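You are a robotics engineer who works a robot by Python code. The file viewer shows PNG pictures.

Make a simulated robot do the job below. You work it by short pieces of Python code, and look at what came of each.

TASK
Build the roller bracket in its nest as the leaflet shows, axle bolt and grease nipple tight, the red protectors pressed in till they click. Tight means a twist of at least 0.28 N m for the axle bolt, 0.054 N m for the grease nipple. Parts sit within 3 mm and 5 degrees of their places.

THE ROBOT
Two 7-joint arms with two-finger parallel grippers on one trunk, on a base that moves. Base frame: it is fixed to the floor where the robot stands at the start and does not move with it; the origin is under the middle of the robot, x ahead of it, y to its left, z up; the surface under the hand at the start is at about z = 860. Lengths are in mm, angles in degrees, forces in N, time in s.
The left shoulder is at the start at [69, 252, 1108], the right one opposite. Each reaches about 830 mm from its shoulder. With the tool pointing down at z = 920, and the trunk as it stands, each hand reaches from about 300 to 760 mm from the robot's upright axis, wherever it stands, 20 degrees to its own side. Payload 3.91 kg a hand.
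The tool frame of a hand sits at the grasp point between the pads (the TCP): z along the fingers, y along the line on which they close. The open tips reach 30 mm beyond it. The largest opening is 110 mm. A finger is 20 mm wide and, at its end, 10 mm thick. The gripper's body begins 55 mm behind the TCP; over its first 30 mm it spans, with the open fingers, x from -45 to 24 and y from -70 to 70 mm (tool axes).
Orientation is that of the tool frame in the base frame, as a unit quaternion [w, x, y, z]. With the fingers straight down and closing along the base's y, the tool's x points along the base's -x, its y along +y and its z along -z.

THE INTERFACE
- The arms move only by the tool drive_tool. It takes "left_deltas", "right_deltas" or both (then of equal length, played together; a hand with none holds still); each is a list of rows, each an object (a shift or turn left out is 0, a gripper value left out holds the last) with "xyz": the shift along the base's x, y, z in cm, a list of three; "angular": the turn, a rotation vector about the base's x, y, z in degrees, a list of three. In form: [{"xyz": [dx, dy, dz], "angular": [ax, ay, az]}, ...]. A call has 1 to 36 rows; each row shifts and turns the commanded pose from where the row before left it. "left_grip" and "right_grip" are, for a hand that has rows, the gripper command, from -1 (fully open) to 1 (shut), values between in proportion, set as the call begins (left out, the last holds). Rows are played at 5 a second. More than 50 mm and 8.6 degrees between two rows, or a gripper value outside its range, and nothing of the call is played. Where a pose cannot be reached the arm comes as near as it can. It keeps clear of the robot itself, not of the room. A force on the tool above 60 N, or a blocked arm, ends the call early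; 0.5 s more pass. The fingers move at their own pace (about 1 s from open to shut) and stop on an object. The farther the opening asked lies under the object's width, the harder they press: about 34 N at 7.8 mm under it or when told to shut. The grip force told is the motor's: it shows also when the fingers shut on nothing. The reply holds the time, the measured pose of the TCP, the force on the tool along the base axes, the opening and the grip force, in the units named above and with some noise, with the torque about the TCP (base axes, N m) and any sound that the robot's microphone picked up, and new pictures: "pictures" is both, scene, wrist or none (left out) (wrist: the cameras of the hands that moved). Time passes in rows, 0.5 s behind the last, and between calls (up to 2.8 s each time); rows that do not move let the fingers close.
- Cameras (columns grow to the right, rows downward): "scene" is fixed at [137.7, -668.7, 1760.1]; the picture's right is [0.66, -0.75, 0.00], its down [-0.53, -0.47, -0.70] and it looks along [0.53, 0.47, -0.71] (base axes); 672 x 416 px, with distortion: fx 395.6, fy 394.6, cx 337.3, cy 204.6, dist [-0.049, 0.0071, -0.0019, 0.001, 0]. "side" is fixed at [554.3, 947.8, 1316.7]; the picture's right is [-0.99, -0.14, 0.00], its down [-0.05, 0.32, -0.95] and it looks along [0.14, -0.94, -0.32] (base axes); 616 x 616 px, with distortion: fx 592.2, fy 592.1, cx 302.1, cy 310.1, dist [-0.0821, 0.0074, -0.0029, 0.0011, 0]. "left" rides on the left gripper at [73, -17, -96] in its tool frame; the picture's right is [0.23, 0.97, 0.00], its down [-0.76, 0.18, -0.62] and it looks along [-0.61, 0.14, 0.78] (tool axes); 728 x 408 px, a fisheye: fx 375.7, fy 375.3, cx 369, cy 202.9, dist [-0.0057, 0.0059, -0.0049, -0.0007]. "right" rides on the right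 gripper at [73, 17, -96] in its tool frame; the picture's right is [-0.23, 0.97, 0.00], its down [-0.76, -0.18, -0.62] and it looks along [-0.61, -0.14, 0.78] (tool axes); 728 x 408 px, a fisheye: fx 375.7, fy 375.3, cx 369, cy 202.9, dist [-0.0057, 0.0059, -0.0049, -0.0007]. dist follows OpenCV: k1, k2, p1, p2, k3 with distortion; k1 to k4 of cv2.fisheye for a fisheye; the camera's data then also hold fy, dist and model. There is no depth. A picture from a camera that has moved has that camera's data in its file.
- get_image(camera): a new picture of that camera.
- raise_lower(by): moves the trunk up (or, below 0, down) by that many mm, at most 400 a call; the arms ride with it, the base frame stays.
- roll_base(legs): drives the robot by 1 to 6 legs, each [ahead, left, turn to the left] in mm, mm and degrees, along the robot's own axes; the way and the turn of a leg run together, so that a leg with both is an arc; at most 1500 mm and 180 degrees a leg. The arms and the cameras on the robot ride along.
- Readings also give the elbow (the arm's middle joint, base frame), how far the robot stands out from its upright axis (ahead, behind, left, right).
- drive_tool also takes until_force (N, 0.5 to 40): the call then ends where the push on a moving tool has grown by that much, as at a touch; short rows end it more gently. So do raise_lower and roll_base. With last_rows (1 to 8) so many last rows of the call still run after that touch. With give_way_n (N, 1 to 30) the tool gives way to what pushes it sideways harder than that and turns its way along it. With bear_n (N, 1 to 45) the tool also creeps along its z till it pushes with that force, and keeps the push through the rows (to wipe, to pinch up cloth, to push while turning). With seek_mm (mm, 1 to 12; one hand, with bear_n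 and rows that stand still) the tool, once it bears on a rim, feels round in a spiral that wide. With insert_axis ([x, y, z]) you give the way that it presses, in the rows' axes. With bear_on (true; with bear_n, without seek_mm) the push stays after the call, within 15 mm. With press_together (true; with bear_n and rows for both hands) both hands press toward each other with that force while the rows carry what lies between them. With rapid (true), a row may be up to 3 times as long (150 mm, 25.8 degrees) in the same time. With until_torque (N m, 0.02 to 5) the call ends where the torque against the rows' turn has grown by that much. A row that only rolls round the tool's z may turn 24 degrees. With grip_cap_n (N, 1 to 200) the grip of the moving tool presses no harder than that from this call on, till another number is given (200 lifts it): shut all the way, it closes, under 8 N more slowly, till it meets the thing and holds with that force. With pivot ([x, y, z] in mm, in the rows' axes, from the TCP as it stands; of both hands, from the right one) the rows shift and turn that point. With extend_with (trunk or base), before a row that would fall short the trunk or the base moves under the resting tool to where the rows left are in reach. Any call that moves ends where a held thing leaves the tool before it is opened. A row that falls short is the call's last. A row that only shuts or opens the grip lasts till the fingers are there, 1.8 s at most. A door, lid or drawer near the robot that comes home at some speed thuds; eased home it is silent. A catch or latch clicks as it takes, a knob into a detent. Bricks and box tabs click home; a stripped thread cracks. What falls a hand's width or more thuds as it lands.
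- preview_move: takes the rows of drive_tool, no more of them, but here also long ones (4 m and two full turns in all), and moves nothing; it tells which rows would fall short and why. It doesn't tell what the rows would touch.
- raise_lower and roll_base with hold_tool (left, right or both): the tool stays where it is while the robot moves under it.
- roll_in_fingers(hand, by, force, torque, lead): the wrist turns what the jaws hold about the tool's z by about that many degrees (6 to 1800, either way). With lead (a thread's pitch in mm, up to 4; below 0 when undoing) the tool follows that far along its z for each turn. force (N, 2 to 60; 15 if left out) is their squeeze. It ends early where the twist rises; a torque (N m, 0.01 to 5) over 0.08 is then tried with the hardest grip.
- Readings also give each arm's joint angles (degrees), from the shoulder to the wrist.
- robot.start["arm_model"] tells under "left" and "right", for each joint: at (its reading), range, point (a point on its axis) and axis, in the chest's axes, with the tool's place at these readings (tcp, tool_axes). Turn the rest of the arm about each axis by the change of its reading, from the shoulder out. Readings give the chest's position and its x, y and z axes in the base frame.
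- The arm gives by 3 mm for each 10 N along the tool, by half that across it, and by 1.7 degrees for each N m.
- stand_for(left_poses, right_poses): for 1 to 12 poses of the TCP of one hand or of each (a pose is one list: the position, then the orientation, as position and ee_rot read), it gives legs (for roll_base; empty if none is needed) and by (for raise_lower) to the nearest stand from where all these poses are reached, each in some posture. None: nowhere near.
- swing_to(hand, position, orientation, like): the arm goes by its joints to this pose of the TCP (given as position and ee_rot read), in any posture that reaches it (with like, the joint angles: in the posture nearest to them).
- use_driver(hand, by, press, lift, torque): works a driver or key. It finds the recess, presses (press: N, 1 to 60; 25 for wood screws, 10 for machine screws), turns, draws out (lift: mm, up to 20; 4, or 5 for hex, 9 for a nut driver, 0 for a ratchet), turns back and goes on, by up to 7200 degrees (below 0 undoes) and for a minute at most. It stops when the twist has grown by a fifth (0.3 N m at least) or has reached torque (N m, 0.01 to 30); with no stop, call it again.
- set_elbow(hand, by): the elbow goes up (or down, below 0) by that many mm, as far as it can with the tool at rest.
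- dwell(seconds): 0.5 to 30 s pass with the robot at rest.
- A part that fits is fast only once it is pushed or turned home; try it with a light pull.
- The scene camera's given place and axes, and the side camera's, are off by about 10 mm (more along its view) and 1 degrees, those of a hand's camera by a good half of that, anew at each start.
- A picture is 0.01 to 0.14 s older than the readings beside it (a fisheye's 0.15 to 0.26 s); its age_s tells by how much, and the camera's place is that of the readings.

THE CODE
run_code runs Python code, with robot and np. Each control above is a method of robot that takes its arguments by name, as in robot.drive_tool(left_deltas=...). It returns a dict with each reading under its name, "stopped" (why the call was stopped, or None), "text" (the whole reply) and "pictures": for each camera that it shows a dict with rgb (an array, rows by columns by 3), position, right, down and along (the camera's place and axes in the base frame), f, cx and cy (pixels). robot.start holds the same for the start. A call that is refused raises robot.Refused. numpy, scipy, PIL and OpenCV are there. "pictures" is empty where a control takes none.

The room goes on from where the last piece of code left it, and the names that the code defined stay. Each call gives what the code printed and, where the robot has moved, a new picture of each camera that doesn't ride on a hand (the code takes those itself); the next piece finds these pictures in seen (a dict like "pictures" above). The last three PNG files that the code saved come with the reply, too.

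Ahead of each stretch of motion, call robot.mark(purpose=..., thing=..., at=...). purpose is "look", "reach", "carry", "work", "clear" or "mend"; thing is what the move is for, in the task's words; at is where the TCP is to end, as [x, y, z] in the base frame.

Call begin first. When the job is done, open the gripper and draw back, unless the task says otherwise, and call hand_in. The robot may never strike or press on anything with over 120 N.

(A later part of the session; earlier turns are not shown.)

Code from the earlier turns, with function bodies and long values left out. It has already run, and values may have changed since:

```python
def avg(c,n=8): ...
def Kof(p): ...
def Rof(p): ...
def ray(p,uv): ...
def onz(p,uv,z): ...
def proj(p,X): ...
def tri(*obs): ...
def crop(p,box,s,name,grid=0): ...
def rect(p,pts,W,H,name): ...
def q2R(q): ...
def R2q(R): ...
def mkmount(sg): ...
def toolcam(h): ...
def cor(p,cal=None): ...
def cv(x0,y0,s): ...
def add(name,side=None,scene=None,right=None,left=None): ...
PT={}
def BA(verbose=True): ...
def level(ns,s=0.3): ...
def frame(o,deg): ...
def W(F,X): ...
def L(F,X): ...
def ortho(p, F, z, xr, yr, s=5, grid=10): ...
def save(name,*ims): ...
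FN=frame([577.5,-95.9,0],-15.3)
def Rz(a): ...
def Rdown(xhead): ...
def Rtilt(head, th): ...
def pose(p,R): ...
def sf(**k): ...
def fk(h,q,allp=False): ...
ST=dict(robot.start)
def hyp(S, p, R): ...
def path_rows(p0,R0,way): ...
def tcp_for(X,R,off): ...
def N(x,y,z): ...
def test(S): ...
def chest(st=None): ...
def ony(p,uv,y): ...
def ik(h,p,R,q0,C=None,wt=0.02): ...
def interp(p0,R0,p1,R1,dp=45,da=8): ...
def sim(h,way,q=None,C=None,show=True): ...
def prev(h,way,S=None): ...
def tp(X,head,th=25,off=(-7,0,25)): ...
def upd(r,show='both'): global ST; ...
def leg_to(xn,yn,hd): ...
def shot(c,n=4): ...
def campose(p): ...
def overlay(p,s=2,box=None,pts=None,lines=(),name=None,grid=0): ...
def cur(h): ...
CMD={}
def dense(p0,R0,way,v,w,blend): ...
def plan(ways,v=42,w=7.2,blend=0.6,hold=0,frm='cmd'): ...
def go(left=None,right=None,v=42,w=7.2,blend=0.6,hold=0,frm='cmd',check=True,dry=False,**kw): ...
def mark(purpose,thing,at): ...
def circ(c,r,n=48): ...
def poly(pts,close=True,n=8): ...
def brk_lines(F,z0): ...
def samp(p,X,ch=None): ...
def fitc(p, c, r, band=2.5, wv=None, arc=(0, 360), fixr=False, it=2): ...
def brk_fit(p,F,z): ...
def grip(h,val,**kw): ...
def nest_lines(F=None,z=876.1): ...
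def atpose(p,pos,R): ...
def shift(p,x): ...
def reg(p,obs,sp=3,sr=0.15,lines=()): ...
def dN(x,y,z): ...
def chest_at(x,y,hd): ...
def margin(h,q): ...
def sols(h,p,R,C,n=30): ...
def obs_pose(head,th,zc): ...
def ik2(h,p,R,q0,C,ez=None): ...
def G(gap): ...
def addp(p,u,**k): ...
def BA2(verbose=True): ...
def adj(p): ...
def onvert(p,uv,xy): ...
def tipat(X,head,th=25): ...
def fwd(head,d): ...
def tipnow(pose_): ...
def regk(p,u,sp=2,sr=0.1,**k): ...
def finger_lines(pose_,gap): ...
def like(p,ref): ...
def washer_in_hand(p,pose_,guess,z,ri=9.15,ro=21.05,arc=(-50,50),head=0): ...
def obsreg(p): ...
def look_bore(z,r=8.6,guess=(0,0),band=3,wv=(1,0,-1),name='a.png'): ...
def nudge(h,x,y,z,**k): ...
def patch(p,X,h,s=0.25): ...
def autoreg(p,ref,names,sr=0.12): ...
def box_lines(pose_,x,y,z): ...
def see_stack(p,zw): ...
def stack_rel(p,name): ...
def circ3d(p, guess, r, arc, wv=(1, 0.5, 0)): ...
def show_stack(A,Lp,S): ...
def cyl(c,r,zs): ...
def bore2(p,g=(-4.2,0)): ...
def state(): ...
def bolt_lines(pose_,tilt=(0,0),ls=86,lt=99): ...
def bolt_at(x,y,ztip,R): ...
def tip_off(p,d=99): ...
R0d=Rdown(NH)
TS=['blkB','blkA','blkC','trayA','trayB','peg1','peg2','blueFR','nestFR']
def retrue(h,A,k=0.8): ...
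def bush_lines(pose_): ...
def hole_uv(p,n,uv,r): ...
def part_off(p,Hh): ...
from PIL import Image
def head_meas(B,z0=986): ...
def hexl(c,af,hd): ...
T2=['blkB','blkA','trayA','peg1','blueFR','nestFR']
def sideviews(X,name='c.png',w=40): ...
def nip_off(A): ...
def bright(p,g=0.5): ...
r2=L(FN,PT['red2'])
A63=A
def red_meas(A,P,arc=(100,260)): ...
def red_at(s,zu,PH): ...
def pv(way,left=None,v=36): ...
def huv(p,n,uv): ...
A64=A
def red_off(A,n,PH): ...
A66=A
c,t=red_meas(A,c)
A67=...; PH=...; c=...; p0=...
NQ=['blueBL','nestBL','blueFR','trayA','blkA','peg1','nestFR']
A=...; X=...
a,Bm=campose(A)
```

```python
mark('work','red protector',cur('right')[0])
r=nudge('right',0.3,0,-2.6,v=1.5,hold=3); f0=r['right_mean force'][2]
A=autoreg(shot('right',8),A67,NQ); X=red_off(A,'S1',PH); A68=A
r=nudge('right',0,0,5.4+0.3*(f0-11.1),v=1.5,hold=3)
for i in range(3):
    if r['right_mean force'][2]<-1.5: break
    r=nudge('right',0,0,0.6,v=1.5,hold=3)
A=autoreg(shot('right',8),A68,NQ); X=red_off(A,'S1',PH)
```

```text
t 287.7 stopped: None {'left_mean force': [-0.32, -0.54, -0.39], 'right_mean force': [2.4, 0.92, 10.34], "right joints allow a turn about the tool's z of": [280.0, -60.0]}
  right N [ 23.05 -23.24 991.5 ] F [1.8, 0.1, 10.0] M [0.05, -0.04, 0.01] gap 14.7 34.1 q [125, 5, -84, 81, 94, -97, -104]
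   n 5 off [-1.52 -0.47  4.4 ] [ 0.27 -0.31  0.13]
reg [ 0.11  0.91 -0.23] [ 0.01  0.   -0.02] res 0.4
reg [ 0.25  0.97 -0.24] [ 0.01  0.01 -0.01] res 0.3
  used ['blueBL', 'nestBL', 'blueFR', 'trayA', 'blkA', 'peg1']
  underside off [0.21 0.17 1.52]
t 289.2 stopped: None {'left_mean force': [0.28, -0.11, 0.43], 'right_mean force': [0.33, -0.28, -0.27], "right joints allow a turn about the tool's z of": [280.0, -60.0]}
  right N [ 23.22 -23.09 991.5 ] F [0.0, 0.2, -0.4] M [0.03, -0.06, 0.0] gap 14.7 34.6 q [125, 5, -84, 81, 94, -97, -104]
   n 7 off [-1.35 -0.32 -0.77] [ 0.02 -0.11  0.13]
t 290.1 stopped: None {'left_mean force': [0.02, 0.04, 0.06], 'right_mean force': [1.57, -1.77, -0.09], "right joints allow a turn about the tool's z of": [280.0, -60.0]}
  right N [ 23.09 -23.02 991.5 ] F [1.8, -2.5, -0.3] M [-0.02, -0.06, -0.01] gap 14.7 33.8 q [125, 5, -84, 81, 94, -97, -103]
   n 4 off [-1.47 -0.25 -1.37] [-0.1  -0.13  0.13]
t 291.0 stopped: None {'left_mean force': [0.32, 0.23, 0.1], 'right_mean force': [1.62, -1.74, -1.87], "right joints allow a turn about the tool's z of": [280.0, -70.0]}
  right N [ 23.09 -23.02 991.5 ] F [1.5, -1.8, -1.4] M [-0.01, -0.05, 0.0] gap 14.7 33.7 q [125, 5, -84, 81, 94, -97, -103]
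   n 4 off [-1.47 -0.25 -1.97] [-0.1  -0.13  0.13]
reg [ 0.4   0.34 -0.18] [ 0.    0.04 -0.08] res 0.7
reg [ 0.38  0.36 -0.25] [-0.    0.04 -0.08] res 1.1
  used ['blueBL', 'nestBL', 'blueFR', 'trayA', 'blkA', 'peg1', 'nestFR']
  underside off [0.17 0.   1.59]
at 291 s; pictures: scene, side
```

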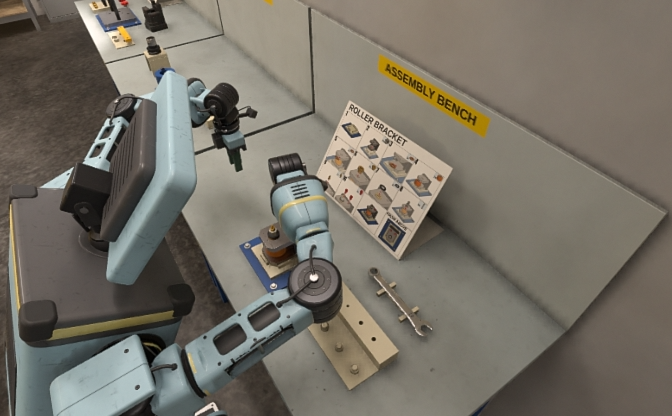

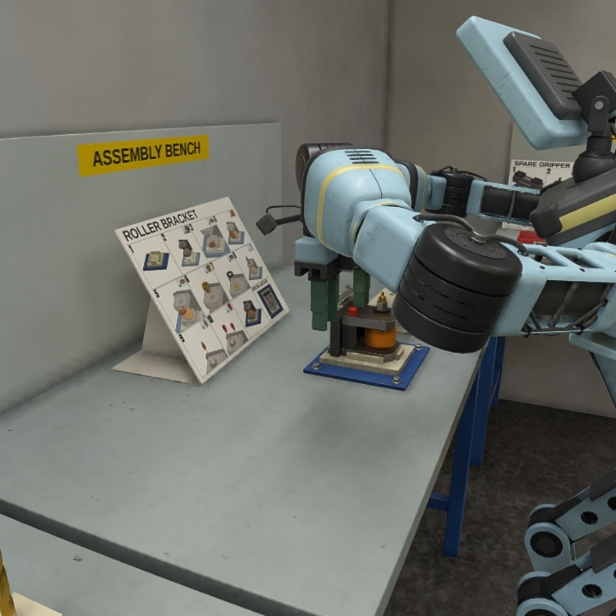

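```python
endp=N(-10,-240,1075)
mark('clear','red protector',endp)
grip('right',G(32))
p0=CMD['right'][0]
go(right=[(p0+dN(0,0,10),R0d),(p0+dN(0,0,45),R0d),(N(15,-110,1070),R0d),(endp,R0d)],v=36,hold=3)
A=shot('right',10); B=shot('left',10); S=shot('side',10); C=shot('scene',10)
def cr(p,X,w,s):
    u=np.round(proj(cor(p),X)).astype(int); H_,W_=p['rgb'].shape[:2]; u[0]=np.clip(u[0],w,W_-w); u[1]=np.clip(u[1],w,H_-w)
    return crop(bright(p,.75),(u[0]-w,u[1]-w,u[0]+w,u[1]+w),s,None)
X=N(0,0,930)
Image.fromarray(np.hstack([cr(A,X,100,4),cr(B,X,100,4)])).save('a.png')
Image.fromarray(np.hstack([cr(S,X,50,8),cr(C,X,50,8)])).save('b.png')
sideviews(N(25,0,965));
```

```text
t 291.7 stopped: None {'left_mean force': [0.09, 0.19, 0.02], 'right_mean force': [0.69, -0.56, -0.72], "right joints allow a turn about the tool's z of": [280.0, -70.0]}
  right N [ 23.23 -22.78 993.9 ] F [0.3, 0.2, 0.1] M [0.0, 0.02, -0.01] gap 32.8 0.1 q [125, 5, -84, 81, 94, -97, -103]
t 294.3 stopped: None {'left_mean force': [0.26, 0.03, -0.13], 'right_mean force': [0.07, 0.04, -0.36], "right joints allow a turn about the tool's z of": [290.0, -60.0]}
  right N [  -9.82 -242.28 1074.2 ] F [1.0, 0.2, 0.7] M [0.03, -0.01, 0.0] gap 32.8 0.0 q [138, 40, -86, 106, 108, -102, -112]
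   n 13 off [ 0.18 -2.28 -0.8 ] [-0.1  -0.13  0.13]
at 294 s; pictures: scene, side, a.png, b.png, c.png
```

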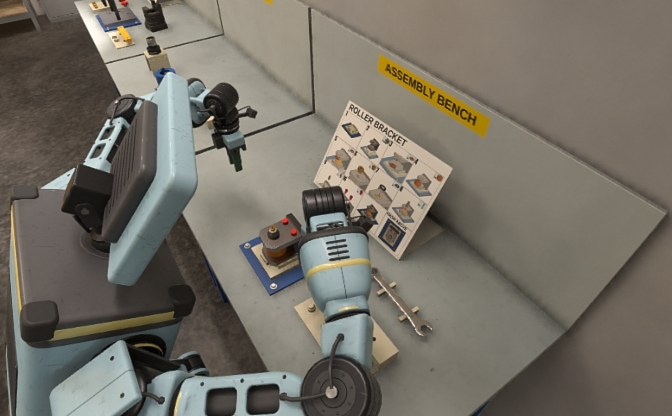

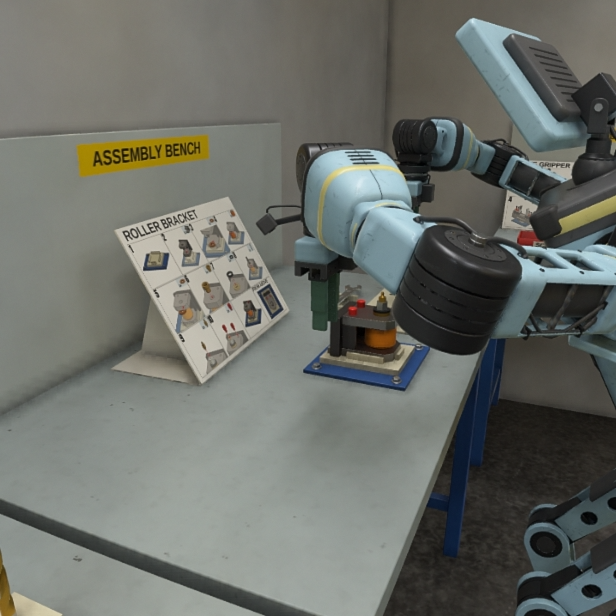

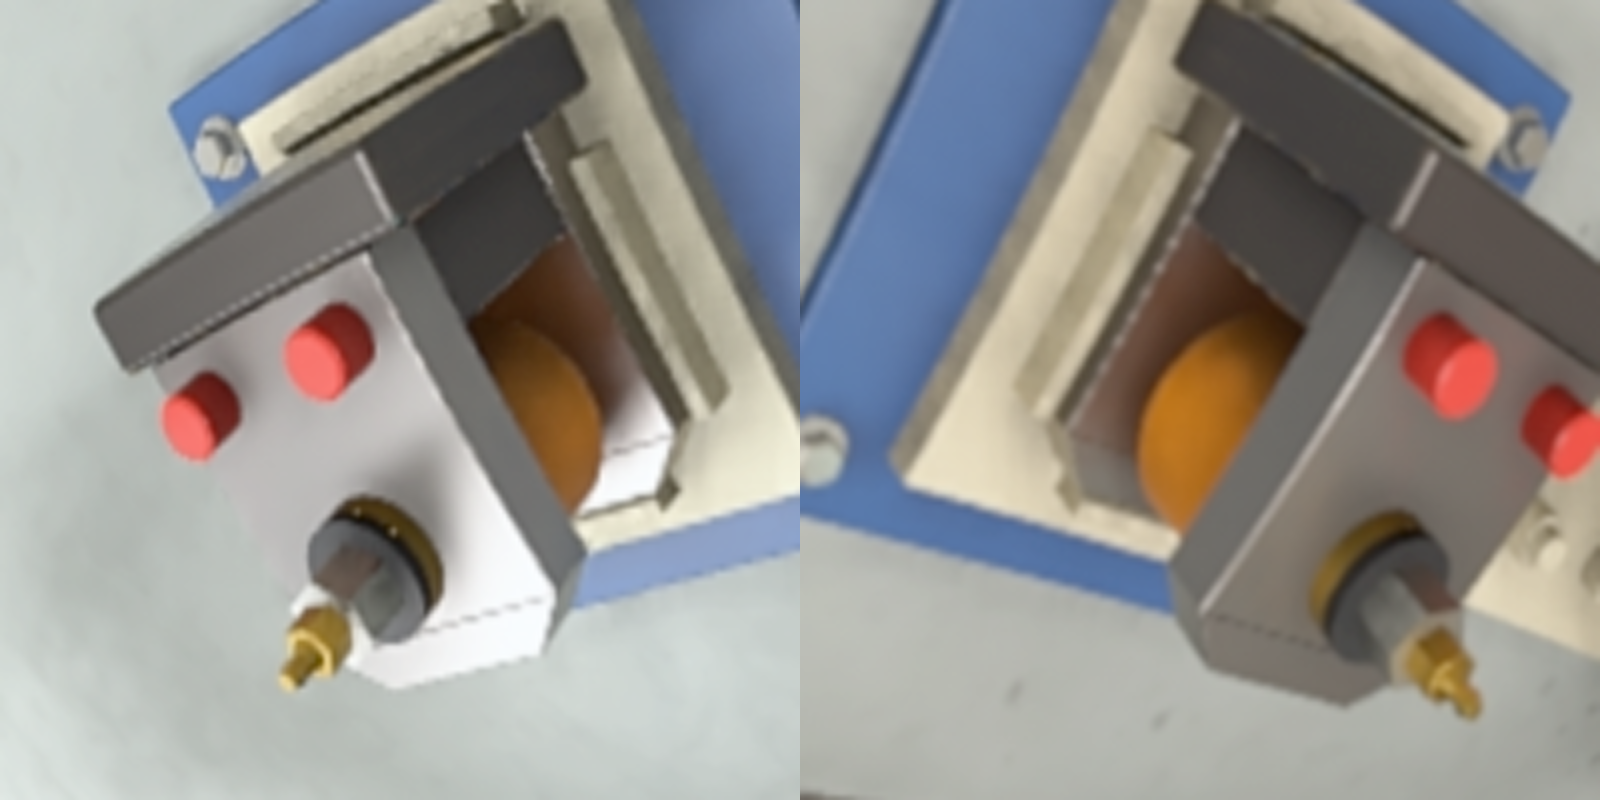

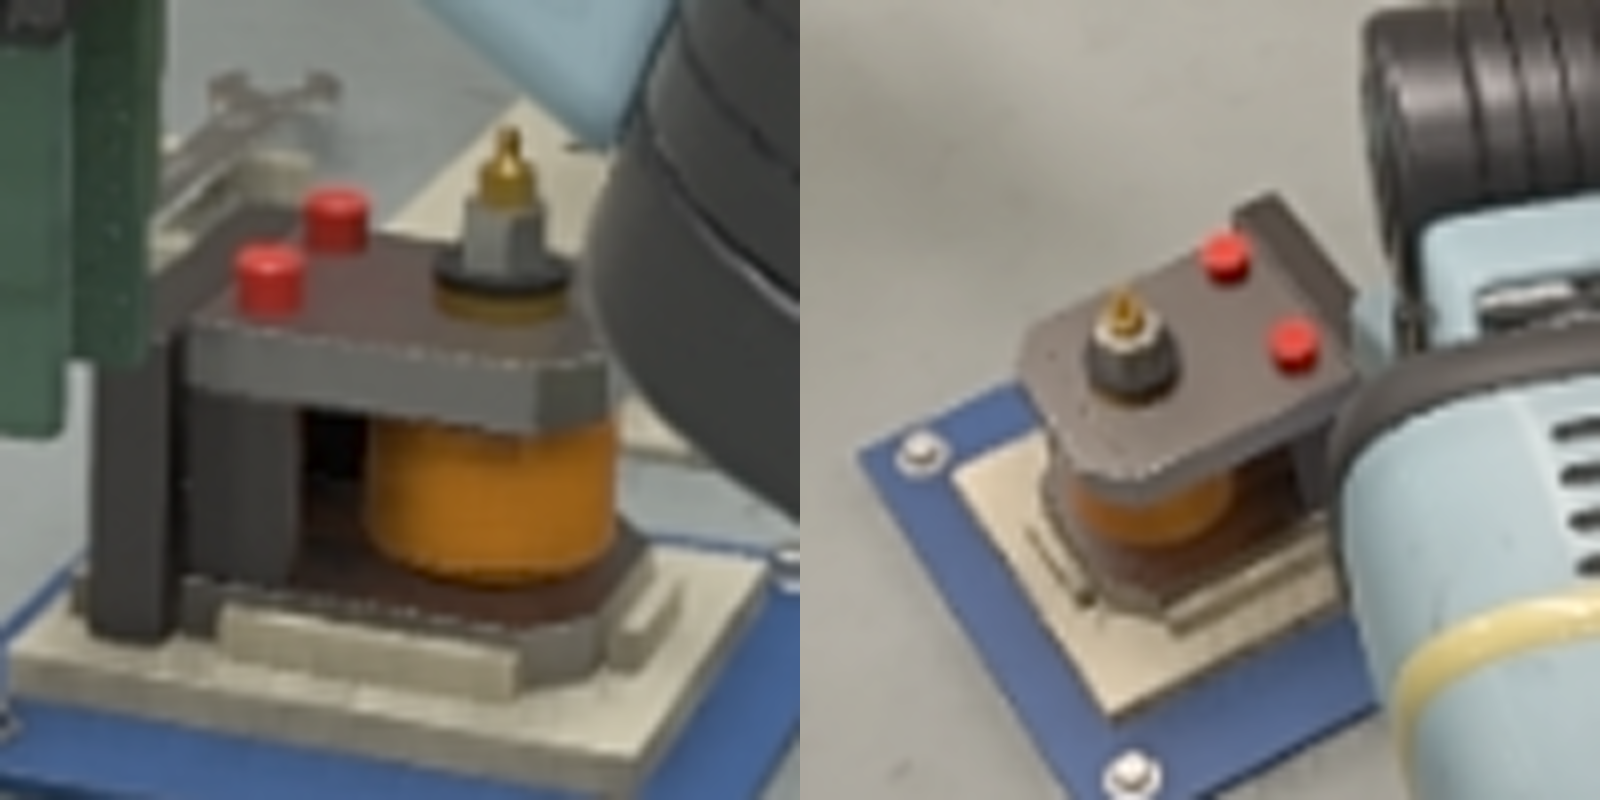

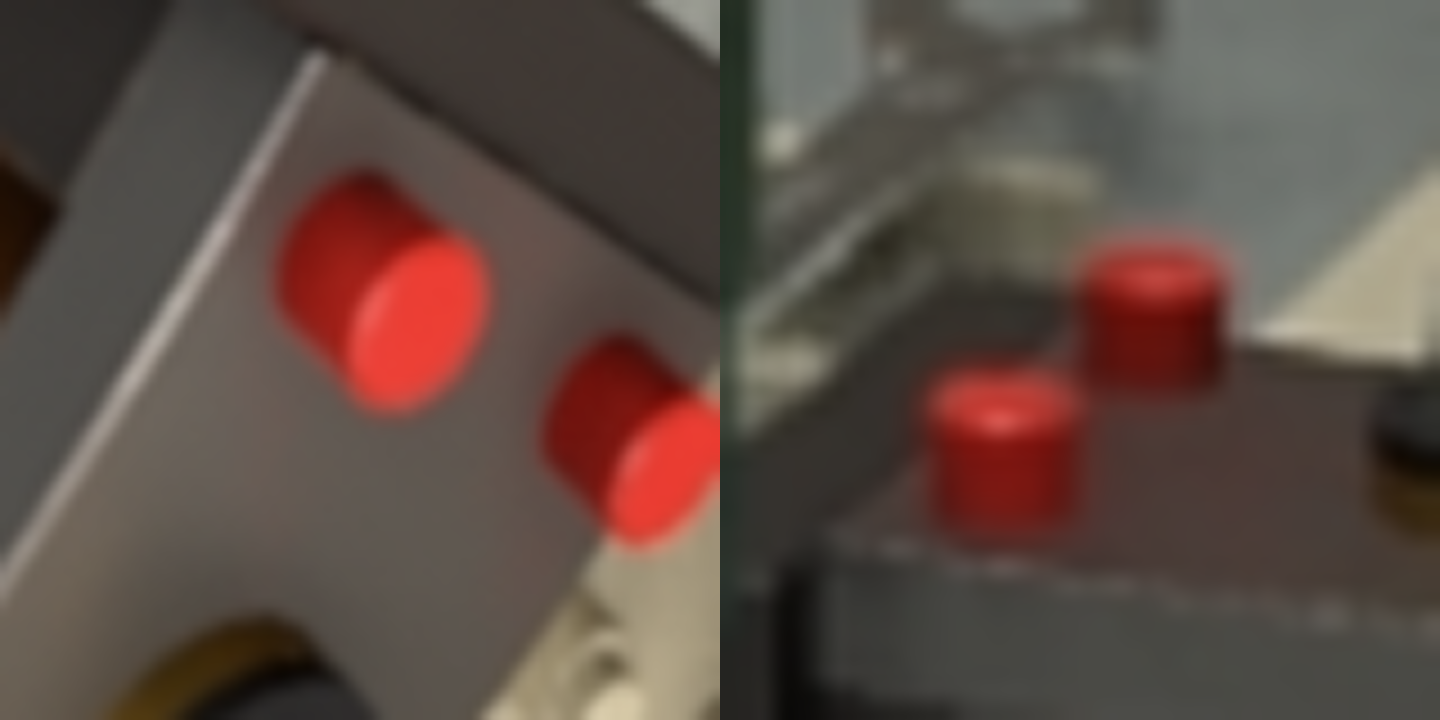

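Request:
hand_in()

```text
Handed in.
```

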